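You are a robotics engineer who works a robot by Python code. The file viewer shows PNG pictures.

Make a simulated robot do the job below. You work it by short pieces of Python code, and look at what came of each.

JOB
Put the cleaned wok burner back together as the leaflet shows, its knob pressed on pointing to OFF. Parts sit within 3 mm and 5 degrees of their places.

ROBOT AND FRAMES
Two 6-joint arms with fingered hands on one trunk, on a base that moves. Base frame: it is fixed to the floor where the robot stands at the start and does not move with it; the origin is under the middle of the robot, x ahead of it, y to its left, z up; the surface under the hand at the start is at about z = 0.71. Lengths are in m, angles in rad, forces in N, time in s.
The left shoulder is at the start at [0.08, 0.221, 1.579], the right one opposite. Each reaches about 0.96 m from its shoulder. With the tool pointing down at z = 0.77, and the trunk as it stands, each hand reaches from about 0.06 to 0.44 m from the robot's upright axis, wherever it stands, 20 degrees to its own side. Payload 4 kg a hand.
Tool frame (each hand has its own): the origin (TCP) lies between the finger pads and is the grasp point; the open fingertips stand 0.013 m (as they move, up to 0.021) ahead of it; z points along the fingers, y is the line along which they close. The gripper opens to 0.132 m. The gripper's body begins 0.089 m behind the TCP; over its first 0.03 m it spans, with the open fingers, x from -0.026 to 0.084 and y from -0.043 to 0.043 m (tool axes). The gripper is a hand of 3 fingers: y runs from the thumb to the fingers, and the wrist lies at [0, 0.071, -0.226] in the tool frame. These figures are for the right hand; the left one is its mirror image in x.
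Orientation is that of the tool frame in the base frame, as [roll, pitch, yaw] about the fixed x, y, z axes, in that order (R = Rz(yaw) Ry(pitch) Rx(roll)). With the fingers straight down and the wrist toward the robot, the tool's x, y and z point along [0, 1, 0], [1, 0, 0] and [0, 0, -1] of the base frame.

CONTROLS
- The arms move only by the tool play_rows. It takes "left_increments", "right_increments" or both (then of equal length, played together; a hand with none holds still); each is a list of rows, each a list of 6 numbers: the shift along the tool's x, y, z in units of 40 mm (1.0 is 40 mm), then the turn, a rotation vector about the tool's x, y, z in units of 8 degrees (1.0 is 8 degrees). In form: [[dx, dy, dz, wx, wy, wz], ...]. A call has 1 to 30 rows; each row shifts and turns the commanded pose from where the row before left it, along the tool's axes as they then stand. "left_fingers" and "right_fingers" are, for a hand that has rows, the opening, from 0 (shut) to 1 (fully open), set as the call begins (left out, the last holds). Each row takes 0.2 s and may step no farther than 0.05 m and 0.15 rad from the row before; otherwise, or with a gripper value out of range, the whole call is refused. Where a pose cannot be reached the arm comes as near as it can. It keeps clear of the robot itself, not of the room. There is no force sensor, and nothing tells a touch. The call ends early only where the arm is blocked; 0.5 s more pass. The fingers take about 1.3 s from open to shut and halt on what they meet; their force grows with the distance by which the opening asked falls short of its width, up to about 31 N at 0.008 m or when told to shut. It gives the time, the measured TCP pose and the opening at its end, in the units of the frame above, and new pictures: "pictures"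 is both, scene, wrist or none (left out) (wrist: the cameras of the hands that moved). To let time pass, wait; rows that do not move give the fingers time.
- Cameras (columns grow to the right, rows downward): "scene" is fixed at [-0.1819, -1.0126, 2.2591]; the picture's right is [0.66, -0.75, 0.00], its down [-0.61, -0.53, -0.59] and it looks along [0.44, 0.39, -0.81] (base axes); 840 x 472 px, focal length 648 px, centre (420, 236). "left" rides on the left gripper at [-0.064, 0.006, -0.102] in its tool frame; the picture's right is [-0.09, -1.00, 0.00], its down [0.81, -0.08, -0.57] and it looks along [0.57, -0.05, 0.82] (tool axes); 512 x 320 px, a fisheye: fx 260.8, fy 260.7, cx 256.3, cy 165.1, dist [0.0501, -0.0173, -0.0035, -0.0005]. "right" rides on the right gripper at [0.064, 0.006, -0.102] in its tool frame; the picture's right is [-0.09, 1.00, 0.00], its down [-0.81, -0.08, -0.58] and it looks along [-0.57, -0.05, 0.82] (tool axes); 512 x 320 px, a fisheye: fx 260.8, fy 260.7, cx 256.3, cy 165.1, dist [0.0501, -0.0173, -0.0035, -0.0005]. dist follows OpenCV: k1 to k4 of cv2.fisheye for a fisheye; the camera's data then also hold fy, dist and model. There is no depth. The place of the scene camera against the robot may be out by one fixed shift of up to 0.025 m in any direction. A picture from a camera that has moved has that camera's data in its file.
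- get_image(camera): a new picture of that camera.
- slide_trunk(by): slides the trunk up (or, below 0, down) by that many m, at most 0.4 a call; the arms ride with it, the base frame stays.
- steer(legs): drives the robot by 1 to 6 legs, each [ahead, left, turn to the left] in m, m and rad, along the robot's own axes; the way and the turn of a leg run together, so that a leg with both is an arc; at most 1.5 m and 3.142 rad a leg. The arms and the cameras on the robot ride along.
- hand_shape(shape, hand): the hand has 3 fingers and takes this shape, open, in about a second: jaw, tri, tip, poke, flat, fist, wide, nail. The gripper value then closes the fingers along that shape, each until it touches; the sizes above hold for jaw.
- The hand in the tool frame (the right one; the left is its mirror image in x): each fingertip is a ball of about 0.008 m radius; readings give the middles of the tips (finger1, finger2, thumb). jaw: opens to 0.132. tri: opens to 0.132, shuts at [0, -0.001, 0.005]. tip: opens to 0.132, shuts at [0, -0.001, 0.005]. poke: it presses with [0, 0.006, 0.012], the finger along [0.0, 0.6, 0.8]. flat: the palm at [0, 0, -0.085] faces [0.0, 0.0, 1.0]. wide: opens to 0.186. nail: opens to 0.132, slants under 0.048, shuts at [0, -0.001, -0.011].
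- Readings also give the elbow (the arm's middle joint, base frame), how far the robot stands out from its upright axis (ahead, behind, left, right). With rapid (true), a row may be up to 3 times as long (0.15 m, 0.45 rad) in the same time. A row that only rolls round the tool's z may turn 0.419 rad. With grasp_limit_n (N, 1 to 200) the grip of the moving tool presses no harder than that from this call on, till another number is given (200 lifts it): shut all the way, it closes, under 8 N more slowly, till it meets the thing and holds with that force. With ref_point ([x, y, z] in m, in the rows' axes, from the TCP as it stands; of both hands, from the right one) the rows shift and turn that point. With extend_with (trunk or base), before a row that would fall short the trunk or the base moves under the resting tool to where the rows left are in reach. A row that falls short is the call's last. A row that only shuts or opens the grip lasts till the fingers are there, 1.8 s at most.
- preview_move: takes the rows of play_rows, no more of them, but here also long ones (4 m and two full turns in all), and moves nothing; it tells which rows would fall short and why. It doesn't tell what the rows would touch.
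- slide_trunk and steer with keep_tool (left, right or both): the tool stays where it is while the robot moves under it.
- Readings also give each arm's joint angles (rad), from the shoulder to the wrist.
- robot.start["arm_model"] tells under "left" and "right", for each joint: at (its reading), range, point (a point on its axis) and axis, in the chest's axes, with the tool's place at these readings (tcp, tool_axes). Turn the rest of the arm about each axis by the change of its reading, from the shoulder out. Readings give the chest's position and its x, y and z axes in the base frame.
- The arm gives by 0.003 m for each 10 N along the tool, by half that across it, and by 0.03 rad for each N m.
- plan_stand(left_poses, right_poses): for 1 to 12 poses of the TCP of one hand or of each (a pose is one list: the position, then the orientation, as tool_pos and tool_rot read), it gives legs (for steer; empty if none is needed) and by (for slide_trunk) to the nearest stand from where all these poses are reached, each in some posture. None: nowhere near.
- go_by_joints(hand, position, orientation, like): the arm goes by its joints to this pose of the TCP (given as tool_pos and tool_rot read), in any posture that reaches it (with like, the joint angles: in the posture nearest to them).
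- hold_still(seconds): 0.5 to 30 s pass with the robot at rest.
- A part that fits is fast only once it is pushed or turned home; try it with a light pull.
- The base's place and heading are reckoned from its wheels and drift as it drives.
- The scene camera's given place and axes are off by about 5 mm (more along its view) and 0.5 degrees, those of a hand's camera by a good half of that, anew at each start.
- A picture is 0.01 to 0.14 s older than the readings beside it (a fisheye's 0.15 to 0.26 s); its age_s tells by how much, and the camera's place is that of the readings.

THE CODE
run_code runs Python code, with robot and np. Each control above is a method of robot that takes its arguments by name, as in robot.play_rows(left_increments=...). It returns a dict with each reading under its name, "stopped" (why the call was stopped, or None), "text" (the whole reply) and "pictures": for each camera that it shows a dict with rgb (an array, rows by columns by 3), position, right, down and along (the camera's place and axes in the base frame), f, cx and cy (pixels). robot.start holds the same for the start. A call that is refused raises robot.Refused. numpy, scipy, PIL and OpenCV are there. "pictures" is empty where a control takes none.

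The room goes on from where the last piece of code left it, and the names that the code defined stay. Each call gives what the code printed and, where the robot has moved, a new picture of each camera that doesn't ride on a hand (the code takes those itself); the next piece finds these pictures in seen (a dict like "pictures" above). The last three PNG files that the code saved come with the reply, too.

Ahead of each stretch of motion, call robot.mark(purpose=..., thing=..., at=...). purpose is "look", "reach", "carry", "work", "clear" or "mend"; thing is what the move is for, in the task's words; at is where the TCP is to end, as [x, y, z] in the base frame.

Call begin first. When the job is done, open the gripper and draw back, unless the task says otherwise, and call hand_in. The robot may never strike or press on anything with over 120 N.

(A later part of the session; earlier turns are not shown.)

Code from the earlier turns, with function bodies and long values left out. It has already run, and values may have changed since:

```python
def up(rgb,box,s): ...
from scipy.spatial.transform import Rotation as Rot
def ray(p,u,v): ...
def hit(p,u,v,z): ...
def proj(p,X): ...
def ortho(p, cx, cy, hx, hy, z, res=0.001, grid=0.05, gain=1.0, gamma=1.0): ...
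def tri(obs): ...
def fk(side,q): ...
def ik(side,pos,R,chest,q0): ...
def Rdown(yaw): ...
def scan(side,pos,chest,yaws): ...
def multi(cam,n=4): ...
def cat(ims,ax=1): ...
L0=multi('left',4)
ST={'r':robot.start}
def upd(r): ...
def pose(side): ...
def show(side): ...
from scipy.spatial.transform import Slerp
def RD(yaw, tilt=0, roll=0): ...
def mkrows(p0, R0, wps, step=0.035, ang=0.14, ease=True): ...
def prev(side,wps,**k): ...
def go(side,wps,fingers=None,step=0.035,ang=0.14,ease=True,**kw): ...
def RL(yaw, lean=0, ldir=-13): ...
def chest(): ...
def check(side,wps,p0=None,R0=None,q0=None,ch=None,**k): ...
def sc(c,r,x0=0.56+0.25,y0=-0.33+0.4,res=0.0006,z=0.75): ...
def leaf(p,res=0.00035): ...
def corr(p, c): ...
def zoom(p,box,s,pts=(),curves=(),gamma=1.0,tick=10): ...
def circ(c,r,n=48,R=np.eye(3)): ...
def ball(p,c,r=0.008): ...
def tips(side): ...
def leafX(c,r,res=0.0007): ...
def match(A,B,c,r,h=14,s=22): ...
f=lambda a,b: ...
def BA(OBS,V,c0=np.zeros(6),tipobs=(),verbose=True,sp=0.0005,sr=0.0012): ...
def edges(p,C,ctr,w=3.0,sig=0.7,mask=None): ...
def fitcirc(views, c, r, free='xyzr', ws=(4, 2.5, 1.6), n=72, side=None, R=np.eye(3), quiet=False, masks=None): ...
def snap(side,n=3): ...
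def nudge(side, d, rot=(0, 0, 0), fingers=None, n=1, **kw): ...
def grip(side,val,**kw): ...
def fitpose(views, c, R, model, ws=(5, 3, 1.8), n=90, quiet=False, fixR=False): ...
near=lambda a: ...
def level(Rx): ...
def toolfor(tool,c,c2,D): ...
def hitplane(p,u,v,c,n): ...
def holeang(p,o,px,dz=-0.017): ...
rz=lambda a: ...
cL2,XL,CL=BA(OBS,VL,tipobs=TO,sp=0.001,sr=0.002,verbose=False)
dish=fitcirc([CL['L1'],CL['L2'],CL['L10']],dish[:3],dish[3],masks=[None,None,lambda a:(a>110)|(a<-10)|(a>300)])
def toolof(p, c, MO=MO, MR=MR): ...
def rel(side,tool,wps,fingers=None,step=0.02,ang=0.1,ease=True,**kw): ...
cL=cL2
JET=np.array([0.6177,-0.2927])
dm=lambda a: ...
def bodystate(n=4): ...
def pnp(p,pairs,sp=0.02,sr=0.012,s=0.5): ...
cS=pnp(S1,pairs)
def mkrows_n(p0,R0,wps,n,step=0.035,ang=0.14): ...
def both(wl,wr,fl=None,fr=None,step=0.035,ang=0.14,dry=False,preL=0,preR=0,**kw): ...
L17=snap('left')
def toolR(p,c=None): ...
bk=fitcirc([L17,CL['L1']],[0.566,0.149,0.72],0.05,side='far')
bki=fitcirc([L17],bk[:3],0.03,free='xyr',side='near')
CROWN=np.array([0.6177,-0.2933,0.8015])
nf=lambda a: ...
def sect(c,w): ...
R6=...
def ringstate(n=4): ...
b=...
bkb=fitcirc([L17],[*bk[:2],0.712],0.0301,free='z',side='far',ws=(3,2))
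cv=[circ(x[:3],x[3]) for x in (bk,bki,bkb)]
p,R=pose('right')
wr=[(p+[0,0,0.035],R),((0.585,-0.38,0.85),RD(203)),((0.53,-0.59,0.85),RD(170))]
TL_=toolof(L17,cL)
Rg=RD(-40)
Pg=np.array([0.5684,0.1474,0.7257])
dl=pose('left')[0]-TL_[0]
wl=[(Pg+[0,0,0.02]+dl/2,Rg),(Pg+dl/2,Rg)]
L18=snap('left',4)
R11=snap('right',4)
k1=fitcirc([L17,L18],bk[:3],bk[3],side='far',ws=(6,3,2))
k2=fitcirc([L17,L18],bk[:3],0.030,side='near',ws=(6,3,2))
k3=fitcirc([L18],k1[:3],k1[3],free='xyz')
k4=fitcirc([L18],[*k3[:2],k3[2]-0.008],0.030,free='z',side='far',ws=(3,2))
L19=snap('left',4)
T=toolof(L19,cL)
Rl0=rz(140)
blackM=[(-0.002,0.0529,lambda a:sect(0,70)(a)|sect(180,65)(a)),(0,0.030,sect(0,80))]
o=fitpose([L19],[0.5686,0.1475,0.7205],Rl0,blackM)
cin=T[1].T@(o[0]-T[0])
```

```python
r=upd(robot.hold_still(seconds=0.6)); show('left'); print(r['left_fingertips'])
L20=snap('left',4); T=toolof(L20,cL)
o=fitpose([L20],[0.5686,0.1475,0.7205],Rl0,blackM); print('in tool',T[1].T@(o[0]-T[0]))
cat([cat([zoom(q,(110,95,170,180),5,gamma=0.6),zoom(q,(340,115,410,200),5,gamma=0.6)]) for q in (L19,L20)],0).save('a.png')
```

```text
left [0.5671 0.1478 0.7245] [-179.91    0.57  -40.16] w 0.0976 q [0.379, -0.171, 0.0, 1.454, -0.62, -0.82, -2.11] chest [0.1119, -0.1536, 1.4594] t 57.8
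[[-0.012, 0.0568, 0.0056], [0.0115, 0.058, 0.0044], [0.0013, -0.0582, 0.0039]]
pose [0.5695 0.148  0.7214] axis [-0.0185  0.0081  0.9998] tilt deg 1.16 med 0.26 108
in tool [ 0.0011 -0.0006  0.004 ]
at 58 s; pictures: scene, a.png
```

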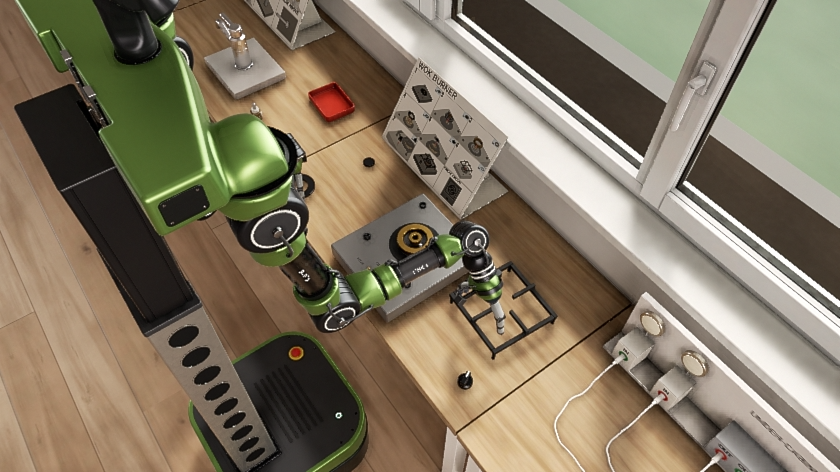

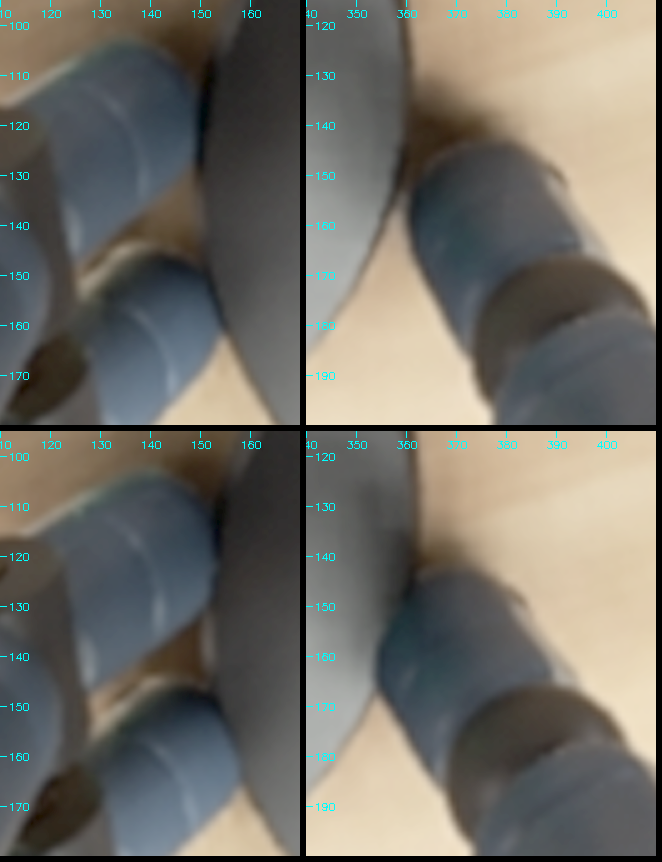

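```python
cin=T[1].T@(o[0]-T[0]); Rin=T[1].T@o[1]
robot.mark(purpose='carry',thing='black outer ring cap',at=[0.618,-0.293,0.806])
rel('left',T,[(T[0]+[0,0,0.03],T[1])],step=0.012)
L21=snap('left',3); T=toolof(L21,cL)
o=fitpose([L21],T[0]+T[1]@cin,T[1]@Rin,blackM); c2=T[1].T@(o[0]-T[0]); print('in tool',c2)
if np.linalg.norm(c2-cin)<0.0015:
    cin=c2; Rin=T[1].T@o[1]
    tgt=np.array([*JET,0.828])-(o[0]-T[0])
    wp=[(T[0]+[0.005,-0.03,0.045],T[1]),(np.array([0.59,-0.02,0.83]),T[1]),(tgt+[-0.005,0.05,0.003],T[1]),(tgt,T[1])]
    t=robot.preview_move(left_increments=mkrows(*T,wp,step=0.032))['text']; print(t)
    if 'short' not in t:
        rel('left',T,wp,step=0.032)
        L22=snap('left',4); T=toolof(L22,cL); o=fitpose([L22],T[0]+T[1]@cin,T[1]@Rin,blackM); print('in tool',T[1].T@(o[0]-T[0]))
        zoom(L22,(0,0,512,320),2.6,curves=o[2]+[circ(dish[:3],dish[3]),circ(CROWN,0.0169)],gamma=0.7,tick=20).save('a.png')
else: zoom(L21,(100,20,420,260),4,curves=o[2],gamma=0.6,tick=20).save('a.png')
```

```text
left [0.5692 0.1473 0.7523] [-179.91    0.46  -40.16] w 0.0303 q [0.377, -0.199, 0.0, 1.569, -0.578, -0.892, -2.173] chest [0.1123, -0.1532, 1.4593] t 59.3
  asked [ 0.  0. 30.] read [ 2.1 -0.5 27.8]
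pose [0.5699 0.151  0.7518] axis [0.1383 0.0777 0.9873] tilt deg 9.13 med 0.49 59
in tool [-0.001  -0.0034  0.0003]
at 60 s; pictures: scene, a.png
```

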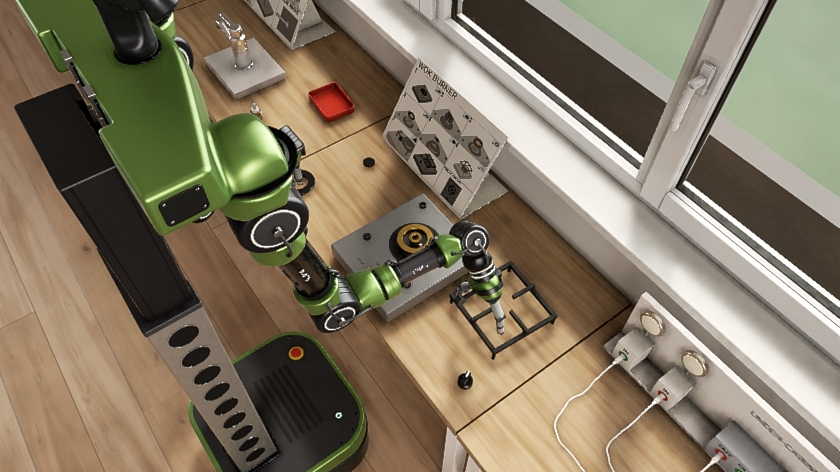

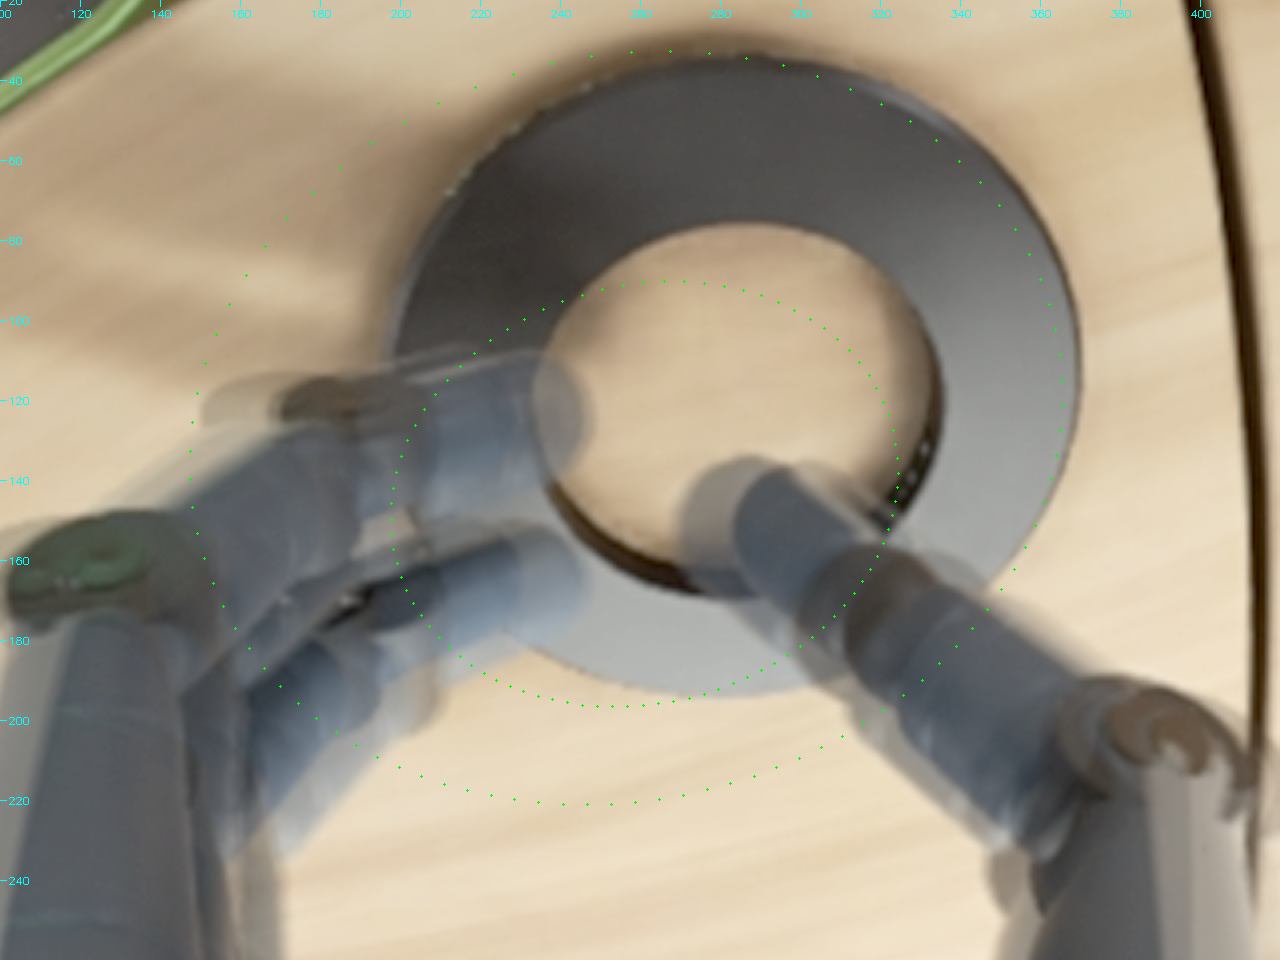

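```python
L21=snap('left',4); T=toolof(L21,cL)
c=hit(L21,285,121,0.7205); print(c)
o=fitpose([L21],c,Rl0,[(-0.002,0.0529,lambda a:sect(20,60)(a)|sect(180,25)(a)),(0,0.030,sect(10,60))],ws=(8,4,2),fixR=True)
kk=o[0].copy()
cat([zoom(L18,(330,60,375,200),6,gamma=0.5),zoom(L18,(220,28,290,60),8,gamma=0.5),zoom(R6,(480,175,512,230),12,gamma=0.6)]).save('a.png')
zoom(L21,(100,20,420,260),3,curves=o[2],gamma=0.6,tick=20).save('b.png')
```

```text
[0.5769 0.1623 0.7205]
pose [0.5803 0.1598 0.72  ] axis [-0.  0.  1.] tilt deg 0.0 med 0.42 74
at 60 s; pictures: a.png, b.png
```

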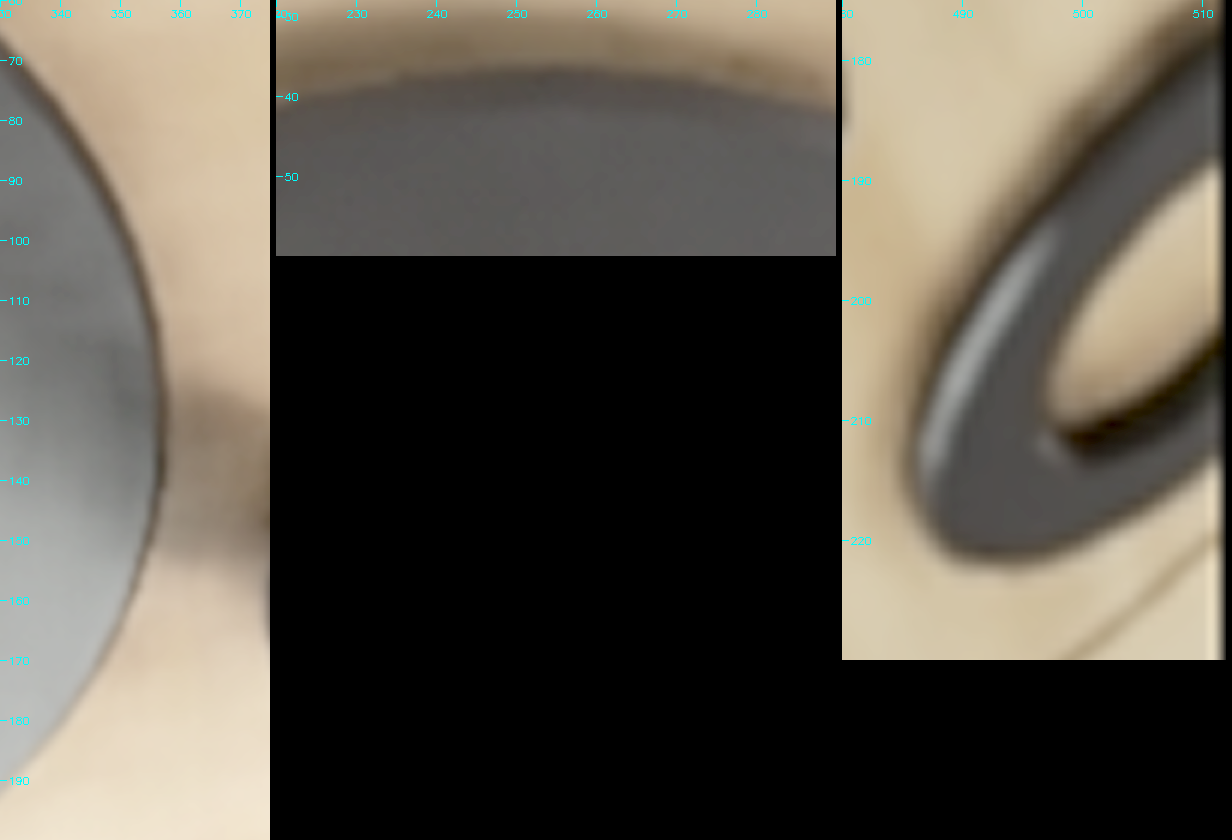

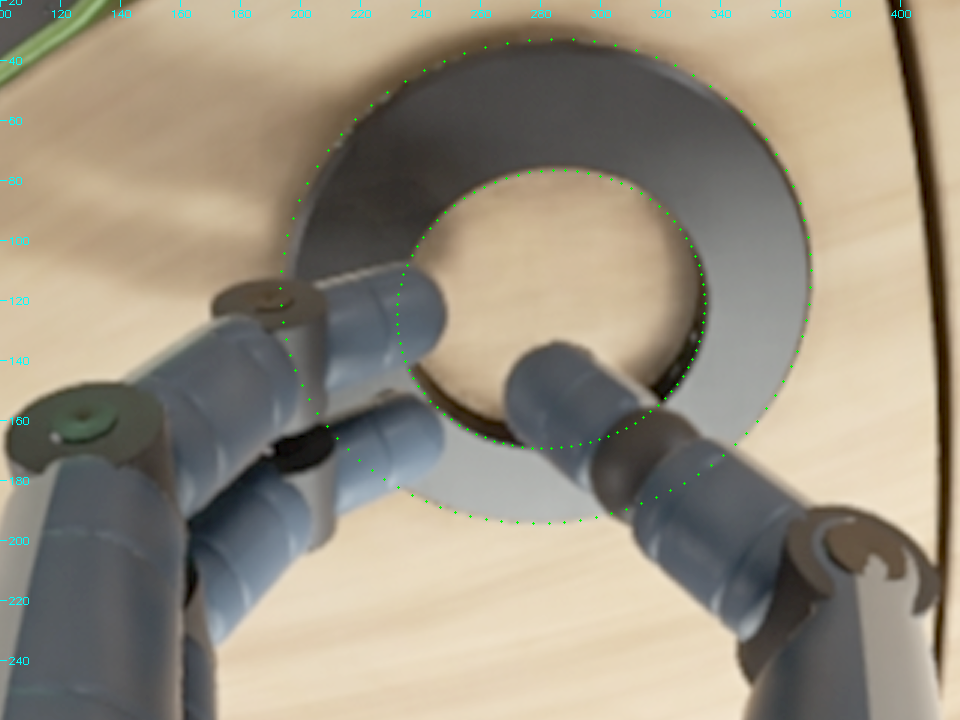

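```python
k5=fitcirc([L21],[0.580,0.161,0.717],0.0529,free='xyz',ws=(6,3,2),masks=[lambda a:sect(140,75)(a)|sect(-5,45)(a)])
robot.mark(purpose='mend',thing='black outer ring cap',at=[k5[0],k5[1],0.722])
Rg=RD(-40,0,-0.5)
Pg=np.array([k5[0],k5[1],0.7218])-Rg@np.array([0,-0.0005,0])
rows=mkrows(*T,[(Pg+[0,0,0.028],Rg)],step=0.004,ease=False)
rows+=mkrows(Pg+[0,0,0.028],Rg,[(Pg+[0,0,0.004],Rg)],step=0.008,ease=False)+mkrows(Pg+[0,0,0.004],Rg,[(Pg,Rg)],step=0.002,ease=False)
rows=rows[:4]+[[0.]*6]*max(0,6-len(rows[:4]))+rows[4:]
print(len(rows))
upd(robot.play_rows(left_increments=rows,left_fingers=0.9)); show('left')
L22=snap('left',4); T=toolof(L22,cL)
o=fitpose([L22],[k5[0],k5[1],0.7205],Rl0,blackM); print('in tool',T[1].T@(o[0]-T[0]),T[0],np.array(L22['tips']))
zoom(L22,(100,20,420,260),4,curves=o[2],gamma=0.6,tick=20).save('a.png')
```

```text
circle [0.5809 0.16   0.7178 0.0529] n [44] med 0.22
14
left [0.5823 0.1603 0.7235] [179.45  -0.29 -39.82] w 0.1181 q [0.422, -0.133, 0.0, 1.419, -0.574, -0.798, -2.168] chest [0.1123, -0.1533, 1.4594] t 63.4
pose [0.5819 0.1603 0.7189] axis [-0.0152  0.0115  0.9998] tilt deg 1.09 med 0.21 109
in tool [-0.0004  0.0001  0.0047] [0.5823 0.1602 0.7236] [[0.5298 0.1163 0.719 ]
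 [0.5475 0.1012 0.7189]
 [0.6269 0.2136 0.7185]]
at 63 s; pictures: scene, a.png
```

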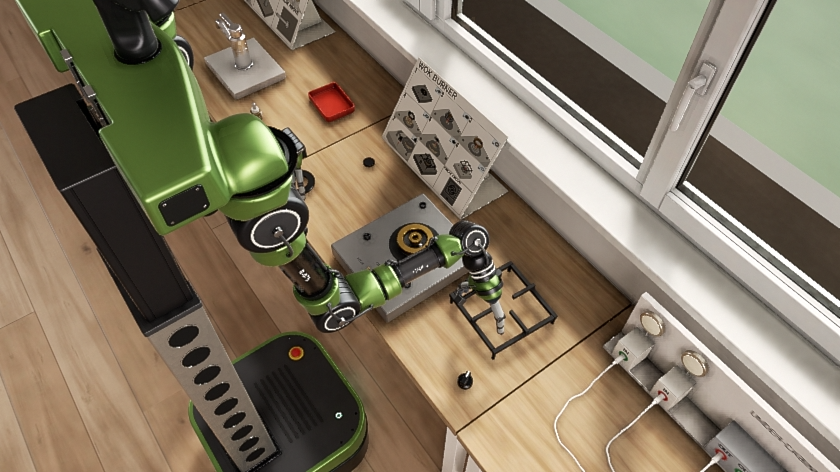

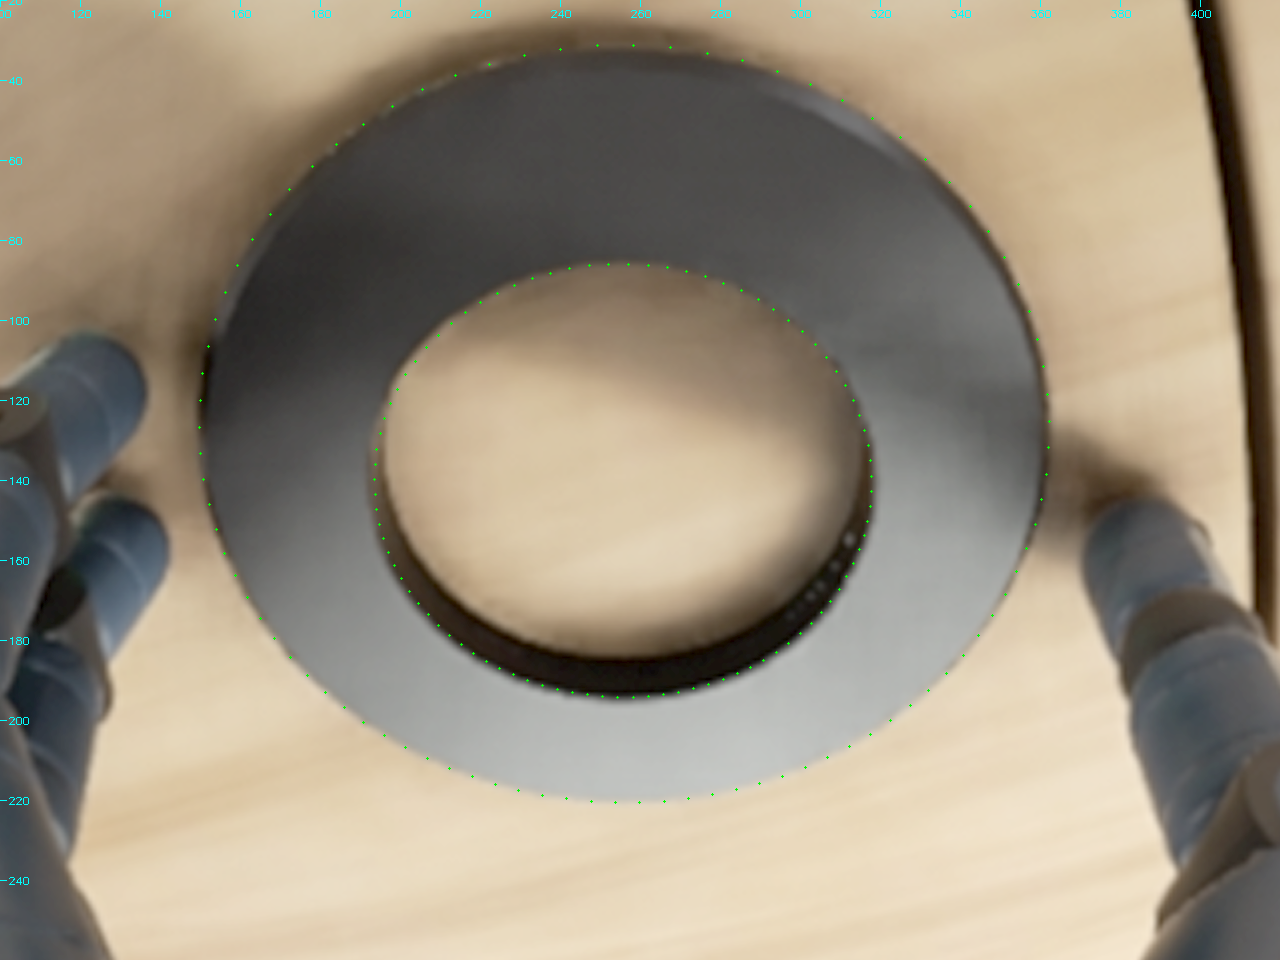

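```python
nudge('left',[0,0,-0.003],n=2)
L23=snap('left',4); T=toolof(L23,cL)
o=fitpose([L23],o[0],Rl0,blackM); print('in tool',T[1].T@(o[0]-T[0]),T[0],ST['r']['left_fingertips'])
cat([cat([zoom(q,(100,90,170,180),5,gamma=0.8),zoom(q,(340,115,420,200),5,gamma=0.8)]) for q in (L22,L23)],0).save('a.png')
```

```text
left [0.5828 0.159  0.7216] [179.56  -0.29 -39.88] w 0.1181 q [0.422, -0.129, 0.0, 1.41, -0.579, -0.791, -2.162] chest [0.1118, -0.1537, 1.4594] t 64.0
  moved mm [ 0.5 -1.3 -1.9]
pose [0.5804 0.1605 0.7194] axis [-0.0155  0.0077  0.9999] tilt deg 0.99 med 0.25 109
in tool [-0.0006  0.0003  0.0025] [0.5811 0.1605 0.7219] [[-0.012, 0.0682, 0.0054], [0.0111, 0.0676, 0.0053], [0.0001, -0.0695, 0.0043]]
at 64 s; pictures: scene, a.png
```

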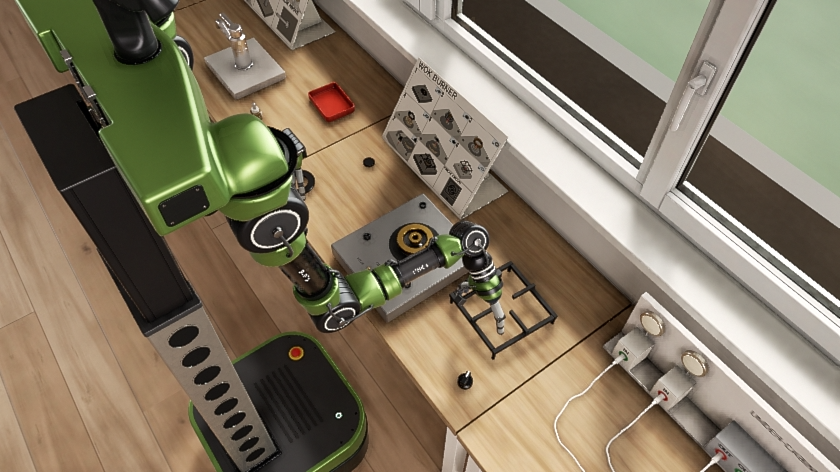

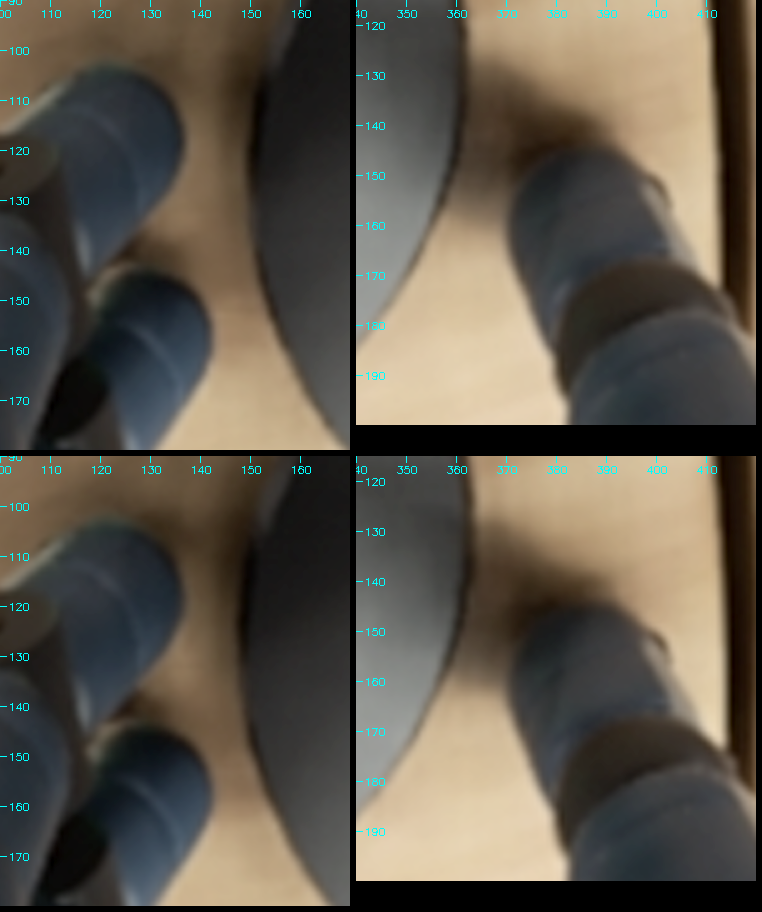

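```python
upd(robot.play_rows(left_increments=[[0,0,0.001/0.04,0,0,0]]+[[0.]*6]*5,left_fingers=0.0,grasp_limit_n=12)); show('left'); print(ST['r']['left_fingertips'])
L24=snap('left',3); T=toolof(L24,cL)
o=fitpose([L24],o[0],Rl0,blackM); cin=T[1].T@(o[0]-T[0]); Rin=T[1].T@o[1]; print('in tool',cin)
if 0.094<ST['r']['left_grip_width']<0.104:
    robot.mark(purpose='carry',thing='black outer ring cap',at=[0.618,-0.293,0.806])
    nudge('left',[0,0,0.010],n=3); print(ST['r']['left_fingertips'])
    L25=snap('left',3); T=toolof(L25,cL)
    o=fitpose([L25],T[0]+T[1]@cin,T[1]@Rin,blackM,ws=(8,5,3,1.8)); print('in tool',T[1].T@(o[0]-T[0]))
    cat([zoom(q,(100,20,420,240),2.1,gamma=0.7,tick=20) for q in (L24,L25)]).save('a.png')
```

```text
left [0.5824 0.1597 0.7228] [179.56  -0.29 -39.88] w 0.0964 q [0.422, -0.127, 0.0, 1.412, -0.578, -0.792, -2.164] chest [0.1113, -0.1538, 1.4588] t 65.7
[[-0.012, 0.0587, 0.0056], [0.0132, 0.0588, 0.0053], [-0.0001, -0.057, 0.0038]]
pose [0.5818 0.1617 0.7204] axis [-0.0151  0.0062  0.9999] tilt deg 0.94 med 0.22 109
in tool [-0.0009 -0.0001  0.0029]
left [0.5817 0.1596 0.7278] [179.34  -0.29 -39.88] w 0.0964 q [0.422, -0.136, 0.0, 1.438, -0.567, -0.81, -2.178] chest [0.1139, -0.1531, 1.4598] t 67.0
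  moved mm [-0.7 -0.1  5. ]
[[-0.012, 0.0587, 0.0056], [0.012, 0.0582, 0.0054], [-0.0001, -0.057, 0.0038]]
pose [0.582  0.1608 0.7248] axis [-0.0158  0.017   0.9997] tilt deg 1.33 med 0.23 109
in tool [-0.0007 -0.0001  0.004 ]
at 67 s; pictures: scene, a.png
```

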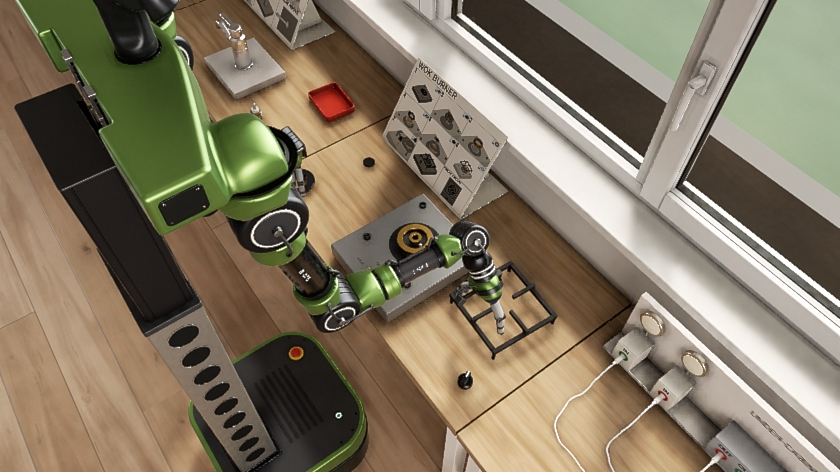

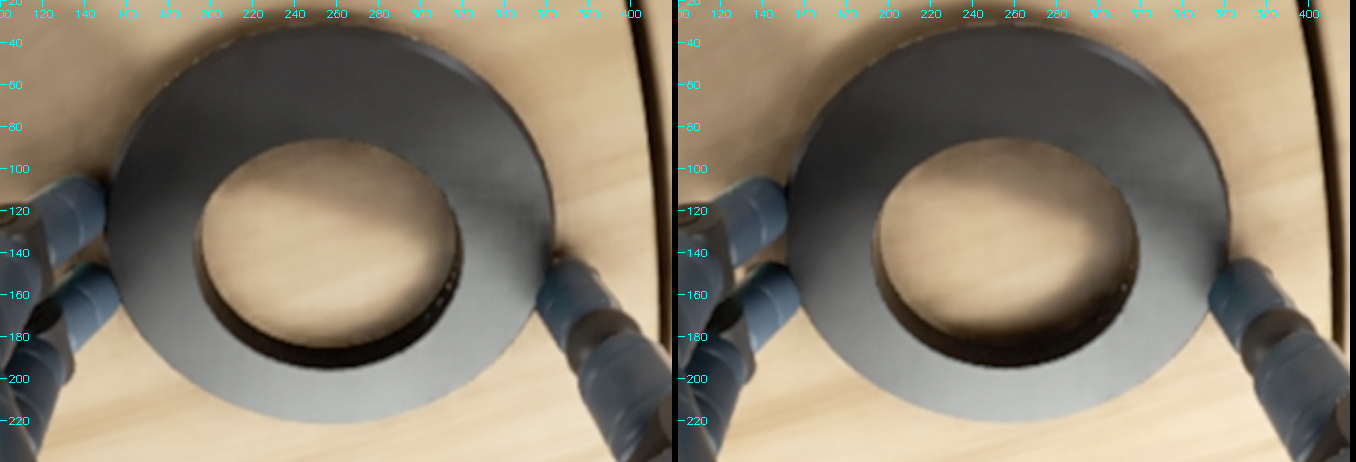

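```python
upd(robot.hold_still(seconds=2.0)); show('left'); print(ST['r']['left_fingertips'])
L26=snap('left',4); T=toolof(L26,cL)
o=fitpose([L26],o[0],o[1],blackM,ws=(8,5,3,1.8)); print('in tool',T[1].T@(o[0]-T[0]))
cat([cat([zoom(q,(110,90,180,180),5,gamma=0.7),zoom(q,(335,115,415,200),5,gamma=0.7)]) for q in (L25,L26)],0).save('a.png')
```

```text
left [0.5818 0.1597 0.7277] [179.45  -0.29 -39.88] w 0.0964 q [0.422, -0.136, 0.0, 1.436, -0.567, -0.81, -2.178] chest [0.1138, -0.1531, 1.4598] t 69.0
[[-0.012, 0.0587, 0.0056], [0.012, 0.0582, 0.0054], [-0.0001, -0.057, 0.0038]]
pose [0.582  0.1607 0.7248] axis [-0.0169  0.0137  0.9998] tilt deg 1.24 med 0.23 109
in tool [-0.0007  0.      0.0039]
at 69 s; pictures: scene, a.png
```

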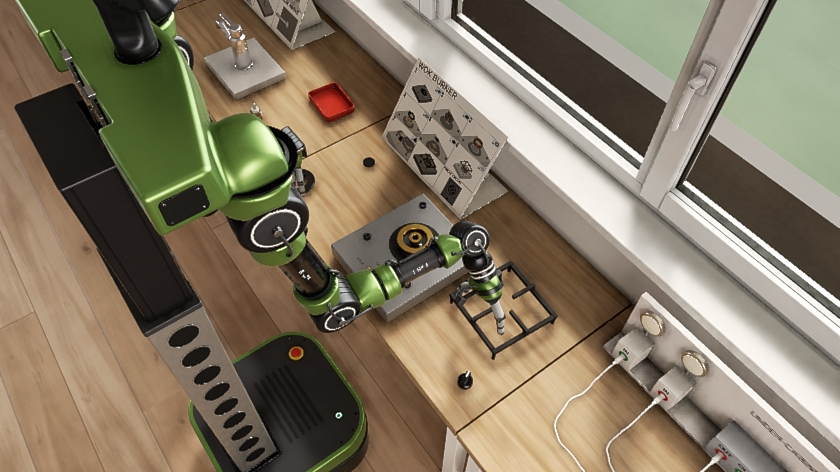

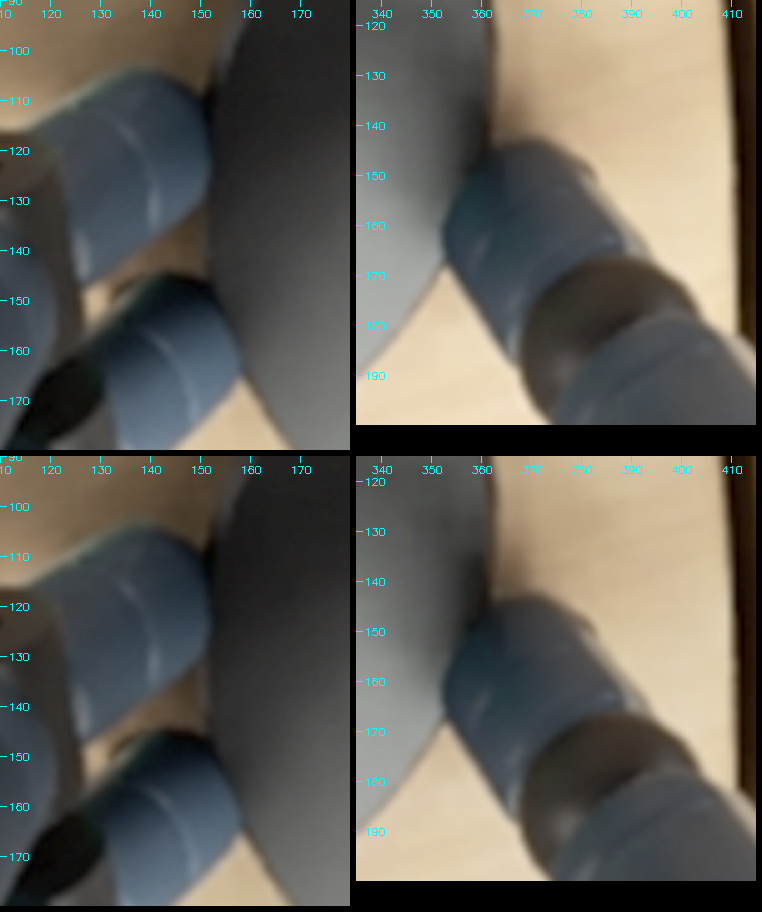

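```python
from scipy.interpolate import PchipInterpolator
def smooth(p0,R0,wps,n,ramp=0.3):
    Ps=np.array([p0]+[np.array(w[0],float) for w in wps]); Rs=[R0]+[w[1] for w in wps]
    d=[max(np.linalg.norm(Ps[i+1]-Ps[i]),0.25*Rot.from_matrix(Rs[i].T@Rs[i+1]).magnitude(),1e-6) for i in range(len(wps))]
    T_=np.r_[0,np.cumsum(d)]; sp=PchipInterpolator(T_,Ps); sl=Slerp(T_,Rot.from_matrix(np.array(Rs)))
    u=(np.arange(n)+0.5)/n; w=np.sin(np.pi/2*np.minimum(1,np.minimum(u,1-u)/ramp))**1.3
    ts=np.minimum(np.cumsum(w)/w.sum()*T_[-1],T_[-1]); rows=[]; p,R=np.array(p0),R0
    for t in ts:
        pn=sp(t); Rn=sl(t).as_matrix(); rows.append([float(x) for x in np.r_[R.T@(pn-p)/0.04,Rot.from_matrix(R.T@Rn).as_rotvec()/np.radians(8)]]); p,R=pn,Rn
    return rows
def run(side,rows,fingers=None,**kw):
    t=robot.preview_move(**{side+'_increments':rows})['text']
    if 'short' in t: print(t); raise RuntimeError('short')
    a={side+'_increments':rows}
    if fingers is not None: a[side+'_fingers']=float(fingers)
    r=upd(robot.play_rows(**a,**kw)); show(side); return r
cin=T[1].T@(o[0]-T[0]); Rin=T[1].T@o[1]
tgt=np.array([*JET,0.822])-(o[0]-T[0])
run('left',smooth(*T,[((0.585,0.12,0.748),T[1]),((0.598,-0.05,0.806),T[1]),((0.61,-0.19,0.826),T[1]),(tgt,T[1])],24))
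L27=snap('left',4); T=toolof(L27,cL); o=fitpose([L27],T[0]+T[1]@cin,T[1]@Rin,blackM); print('in tool',T[1].T@(o[0]-T[0]))
zoom(L27,(0,0,512,320),2.6,curves=o[2]+[circ(dish[:3],dish[3]),circ(CROWN,0.0169)],gamma=0.7,tick=20).save('a.png')
```

```text
left [ 0.6153 -0.2935  0.8248] [179.45  -0.29 -39.88] w 0.0001 q [-0.649, 0.386, 0.0, 1.077, -0.677, -1.588, -1.37] chest [0.1136, -0.156, 1.4588] t 74.4
pose [ 0.6121 -0.2935  0.8272] axis [ 0.0604 -0.0729  0.9955] tilt deg 5.43 med 0.57 49
in tool [-0.0032  0.002  -0.0024]
at 74 s; pictures: scene, a.png
```

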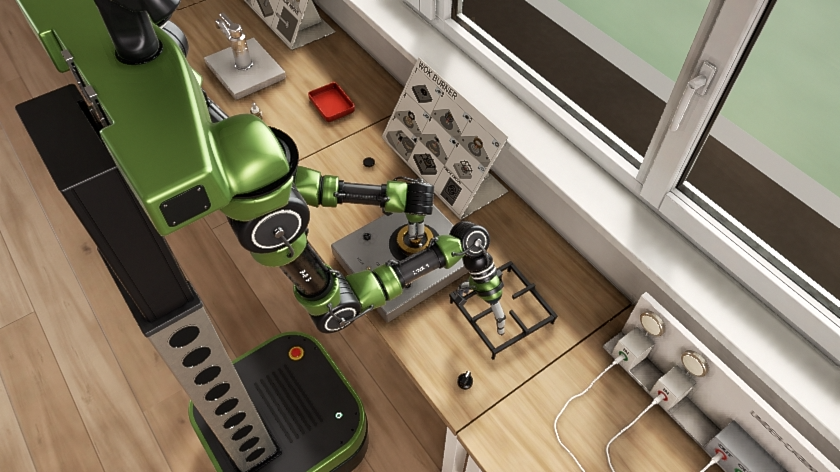

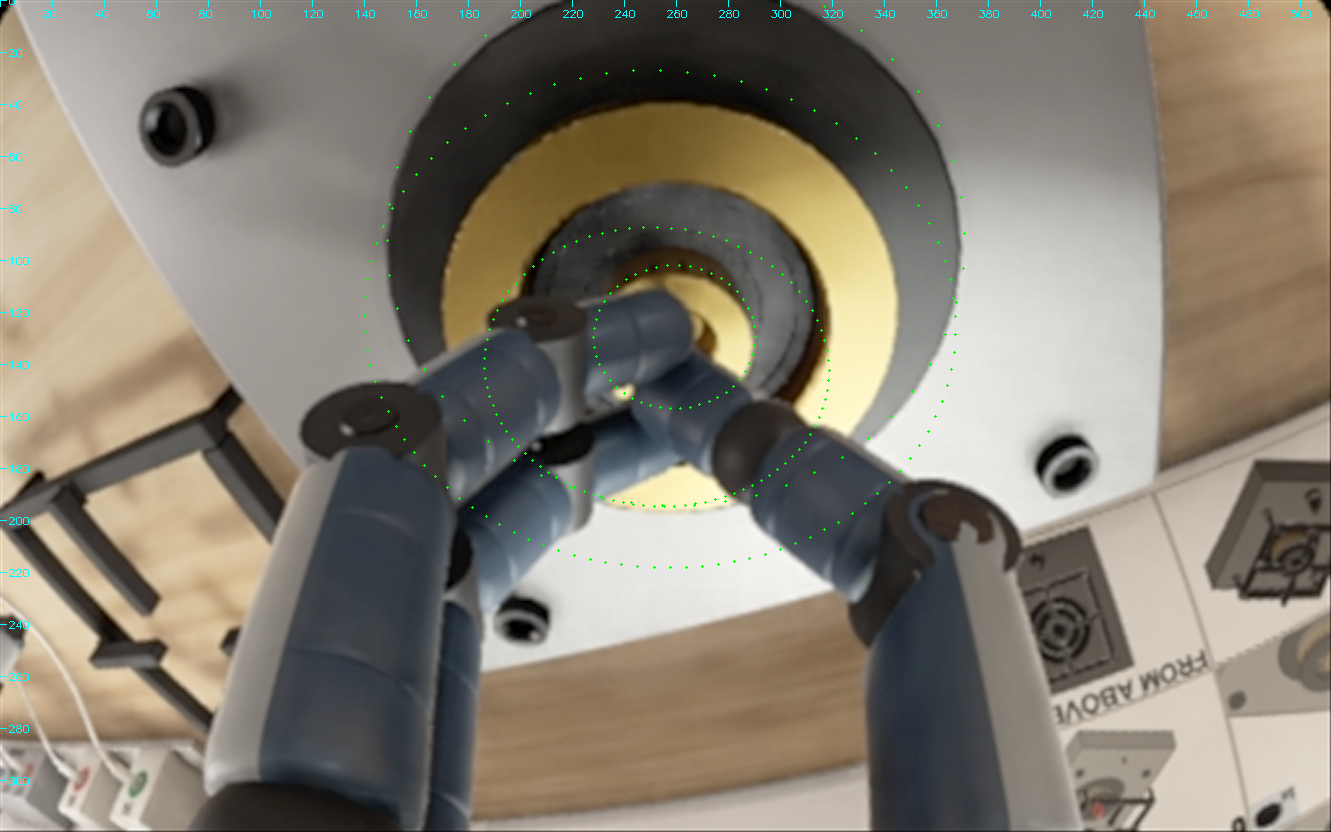

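```python
S4=corr(multi('scene',4),cS); zoom(S4,(250,120,440,320),5.5,gamma=0.8,tick=20).save('a.png')
R12=snap('right',3); zoom(R12,(380,0,512,260),4,gamma=0.8,tick=20).save('b.png')
```

```text
at 74 s; pictures: a.png, b.png
```

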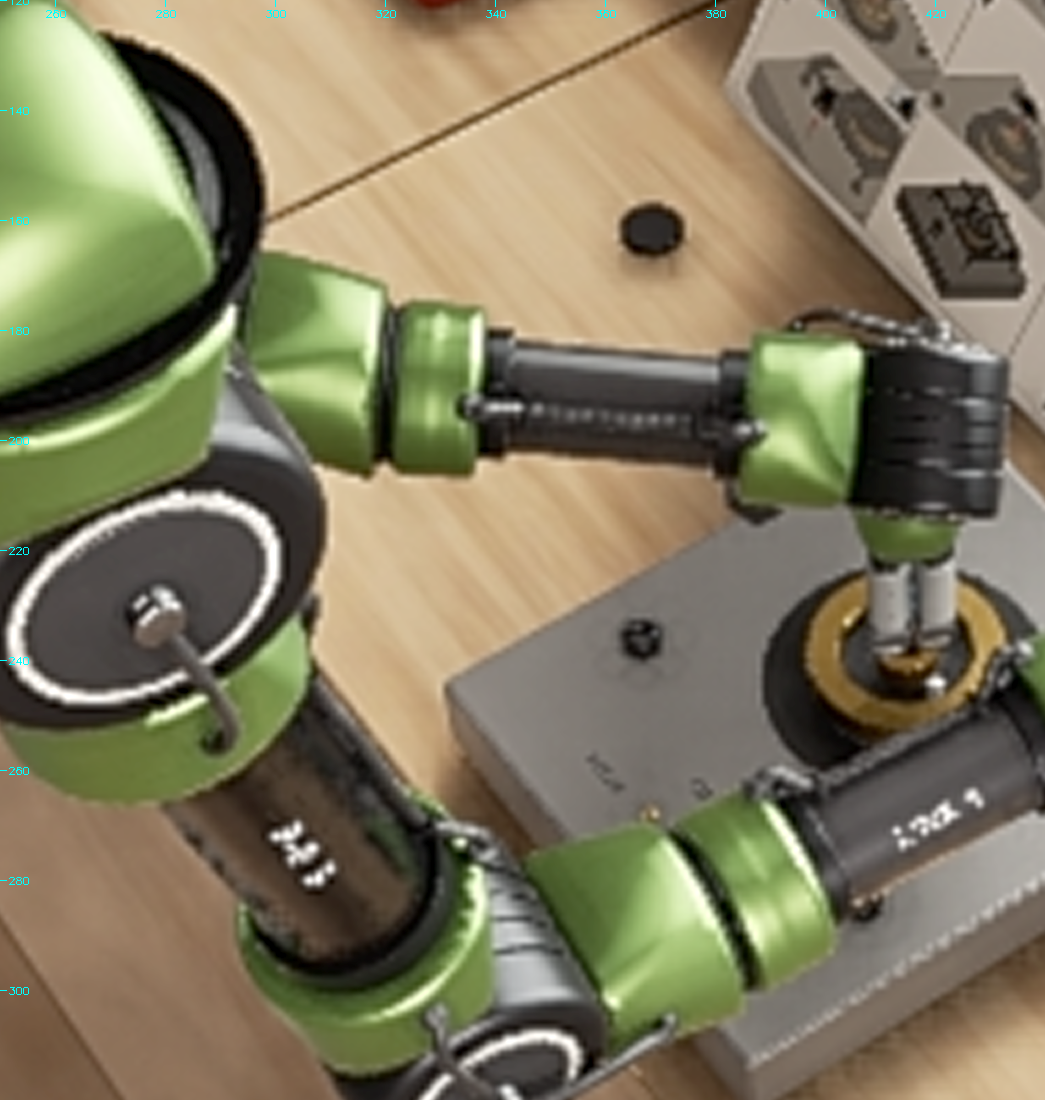

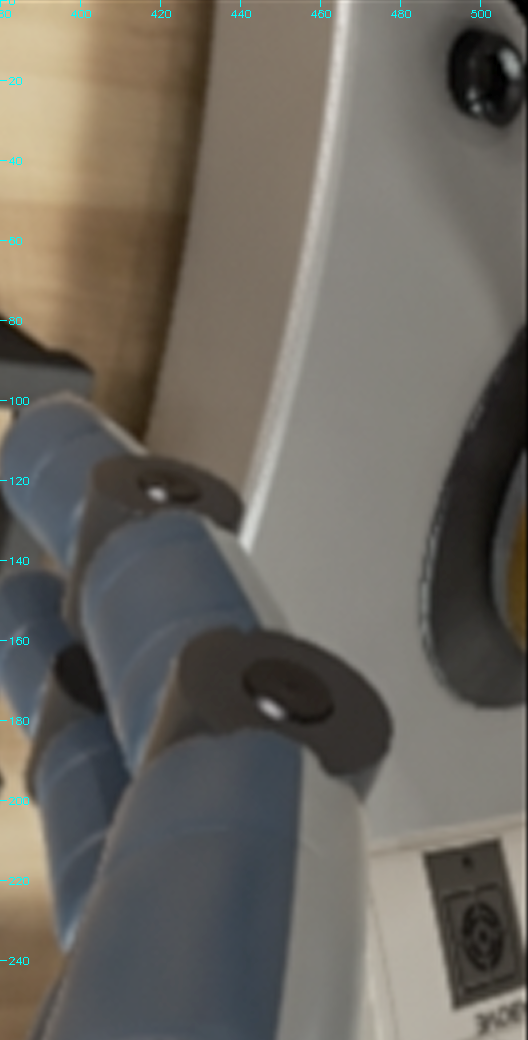

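```python
robot.mark(purpose='mend',thing='black outer ring cap',at=[0.555,0.11,0.80])
run('left',smooth(*pose('left'),[((0.61,-0.2,0.835),RD(-42)),((0.585,-0.04,0.83),RD(-46)),((0.555,0.11,0.80),RD(-50))],16),fingers=0.36)
L28=snap('left',4)
zoom(L28,(0,0,512,320),2.6,gamma=0.8,tick=20).save('a.png')
```

```text
left [0.5591 0.1093 0.8016] [179.91   0.29 -50.13] w 0.0463 q [0.283, -0.288, 0.0, 1.791, -0.482, -0.963, -2.347] chest [0.1115, -0.1533, 1.4599] t 78.7
at 79 s; pictures: scene, a.png
```

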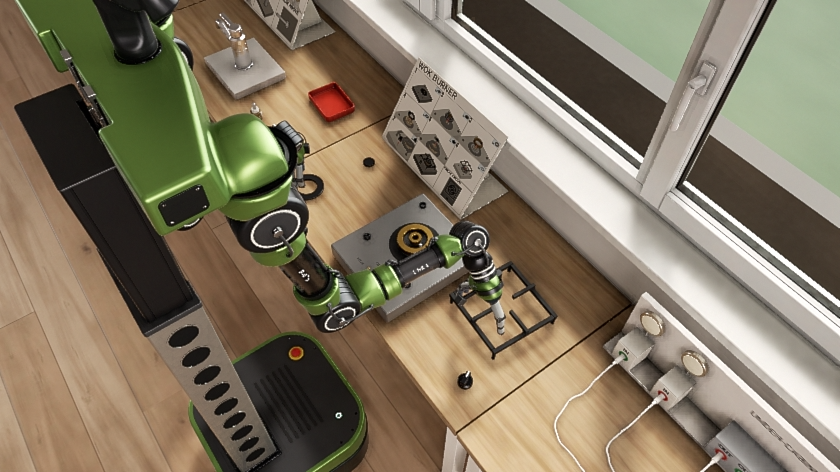

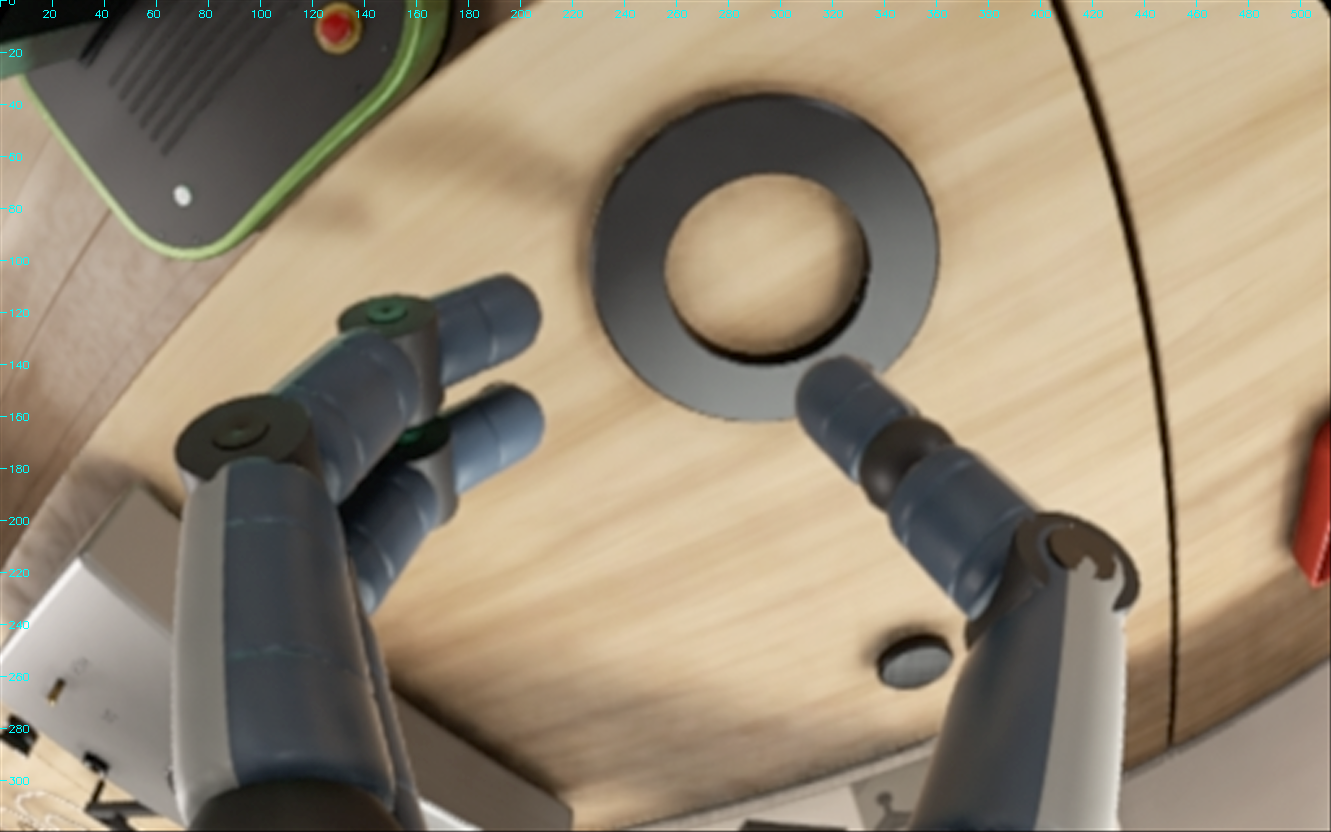

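```python
T=toolof(L28,cL)
c=hit(L28,295,101,0.7205)
k6=fitcirc([L28],[c[0],c[1],0.7178],0.0529,free='xyz',ws=(8,4,2),masks=[lambda a:~sect(-20,30)(a)])
Rg=RD(-50,0,-1.0)
Pg=np.array([k6[0],k6[1],0.7222])+0.0412*RD(-50)[:,1]; print(Pg)
robot.mark(purpose='reach',thing='black outer ring cap',at=list(Pg))
run('left',smooth(*T,[(Pg+[0,0,0.03],Rg),(Pg,Rg)],9,ramp=0.4),fingers=0.31)
L29=snap('left',4); T=toolof(L29,cL)
Rl0=rz(130)
bandM=[(-0.002,0.0529,lambda a:sect(-20,80)(a)|sect(150,25)(a)),(0,0.030,sect(-10,75))]
o=fitpose([L29],[k6[0],k6[1],0.7198],Rl0,bandM,fixR=True); print('in tool',T[1].T@(o[0]-T[0]),T[0],ST['r']['left_fingertips'])
zoom(L29,(140,10,480,260),3.8,curves=o[2],gamma=0.7,tick=20).save('a.png')
```

```text
circle [0.5817 0.1254 0.724  0.0529] n [61] med 0.71
[0.5501 0.0989 0.7222]
left [0.5503 0.0995 0.7249] [179.34   0.06 -50.25] w 0.0422 q [0.255, -0.246, 0.0, 1.522, -0.578, -0.785, -2.173] chest [0.1114, -0.1535, 1.4611] t 80.8
pose [0.5808 0.1239 0.7219] axis [-0. -0.  1.] tilt deg 0.0 med 0.57 62
in tool [ 0.0002 -0.0388  0.0023] [0.551  0.0992 0.7246] [[-0.0122, 0.0278, 0.0051], [0.0118, 0.0282, 0.0051], [0.0002, -0.0289, 0.0045]]
at 81 s; pictures: scene, a.png
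```

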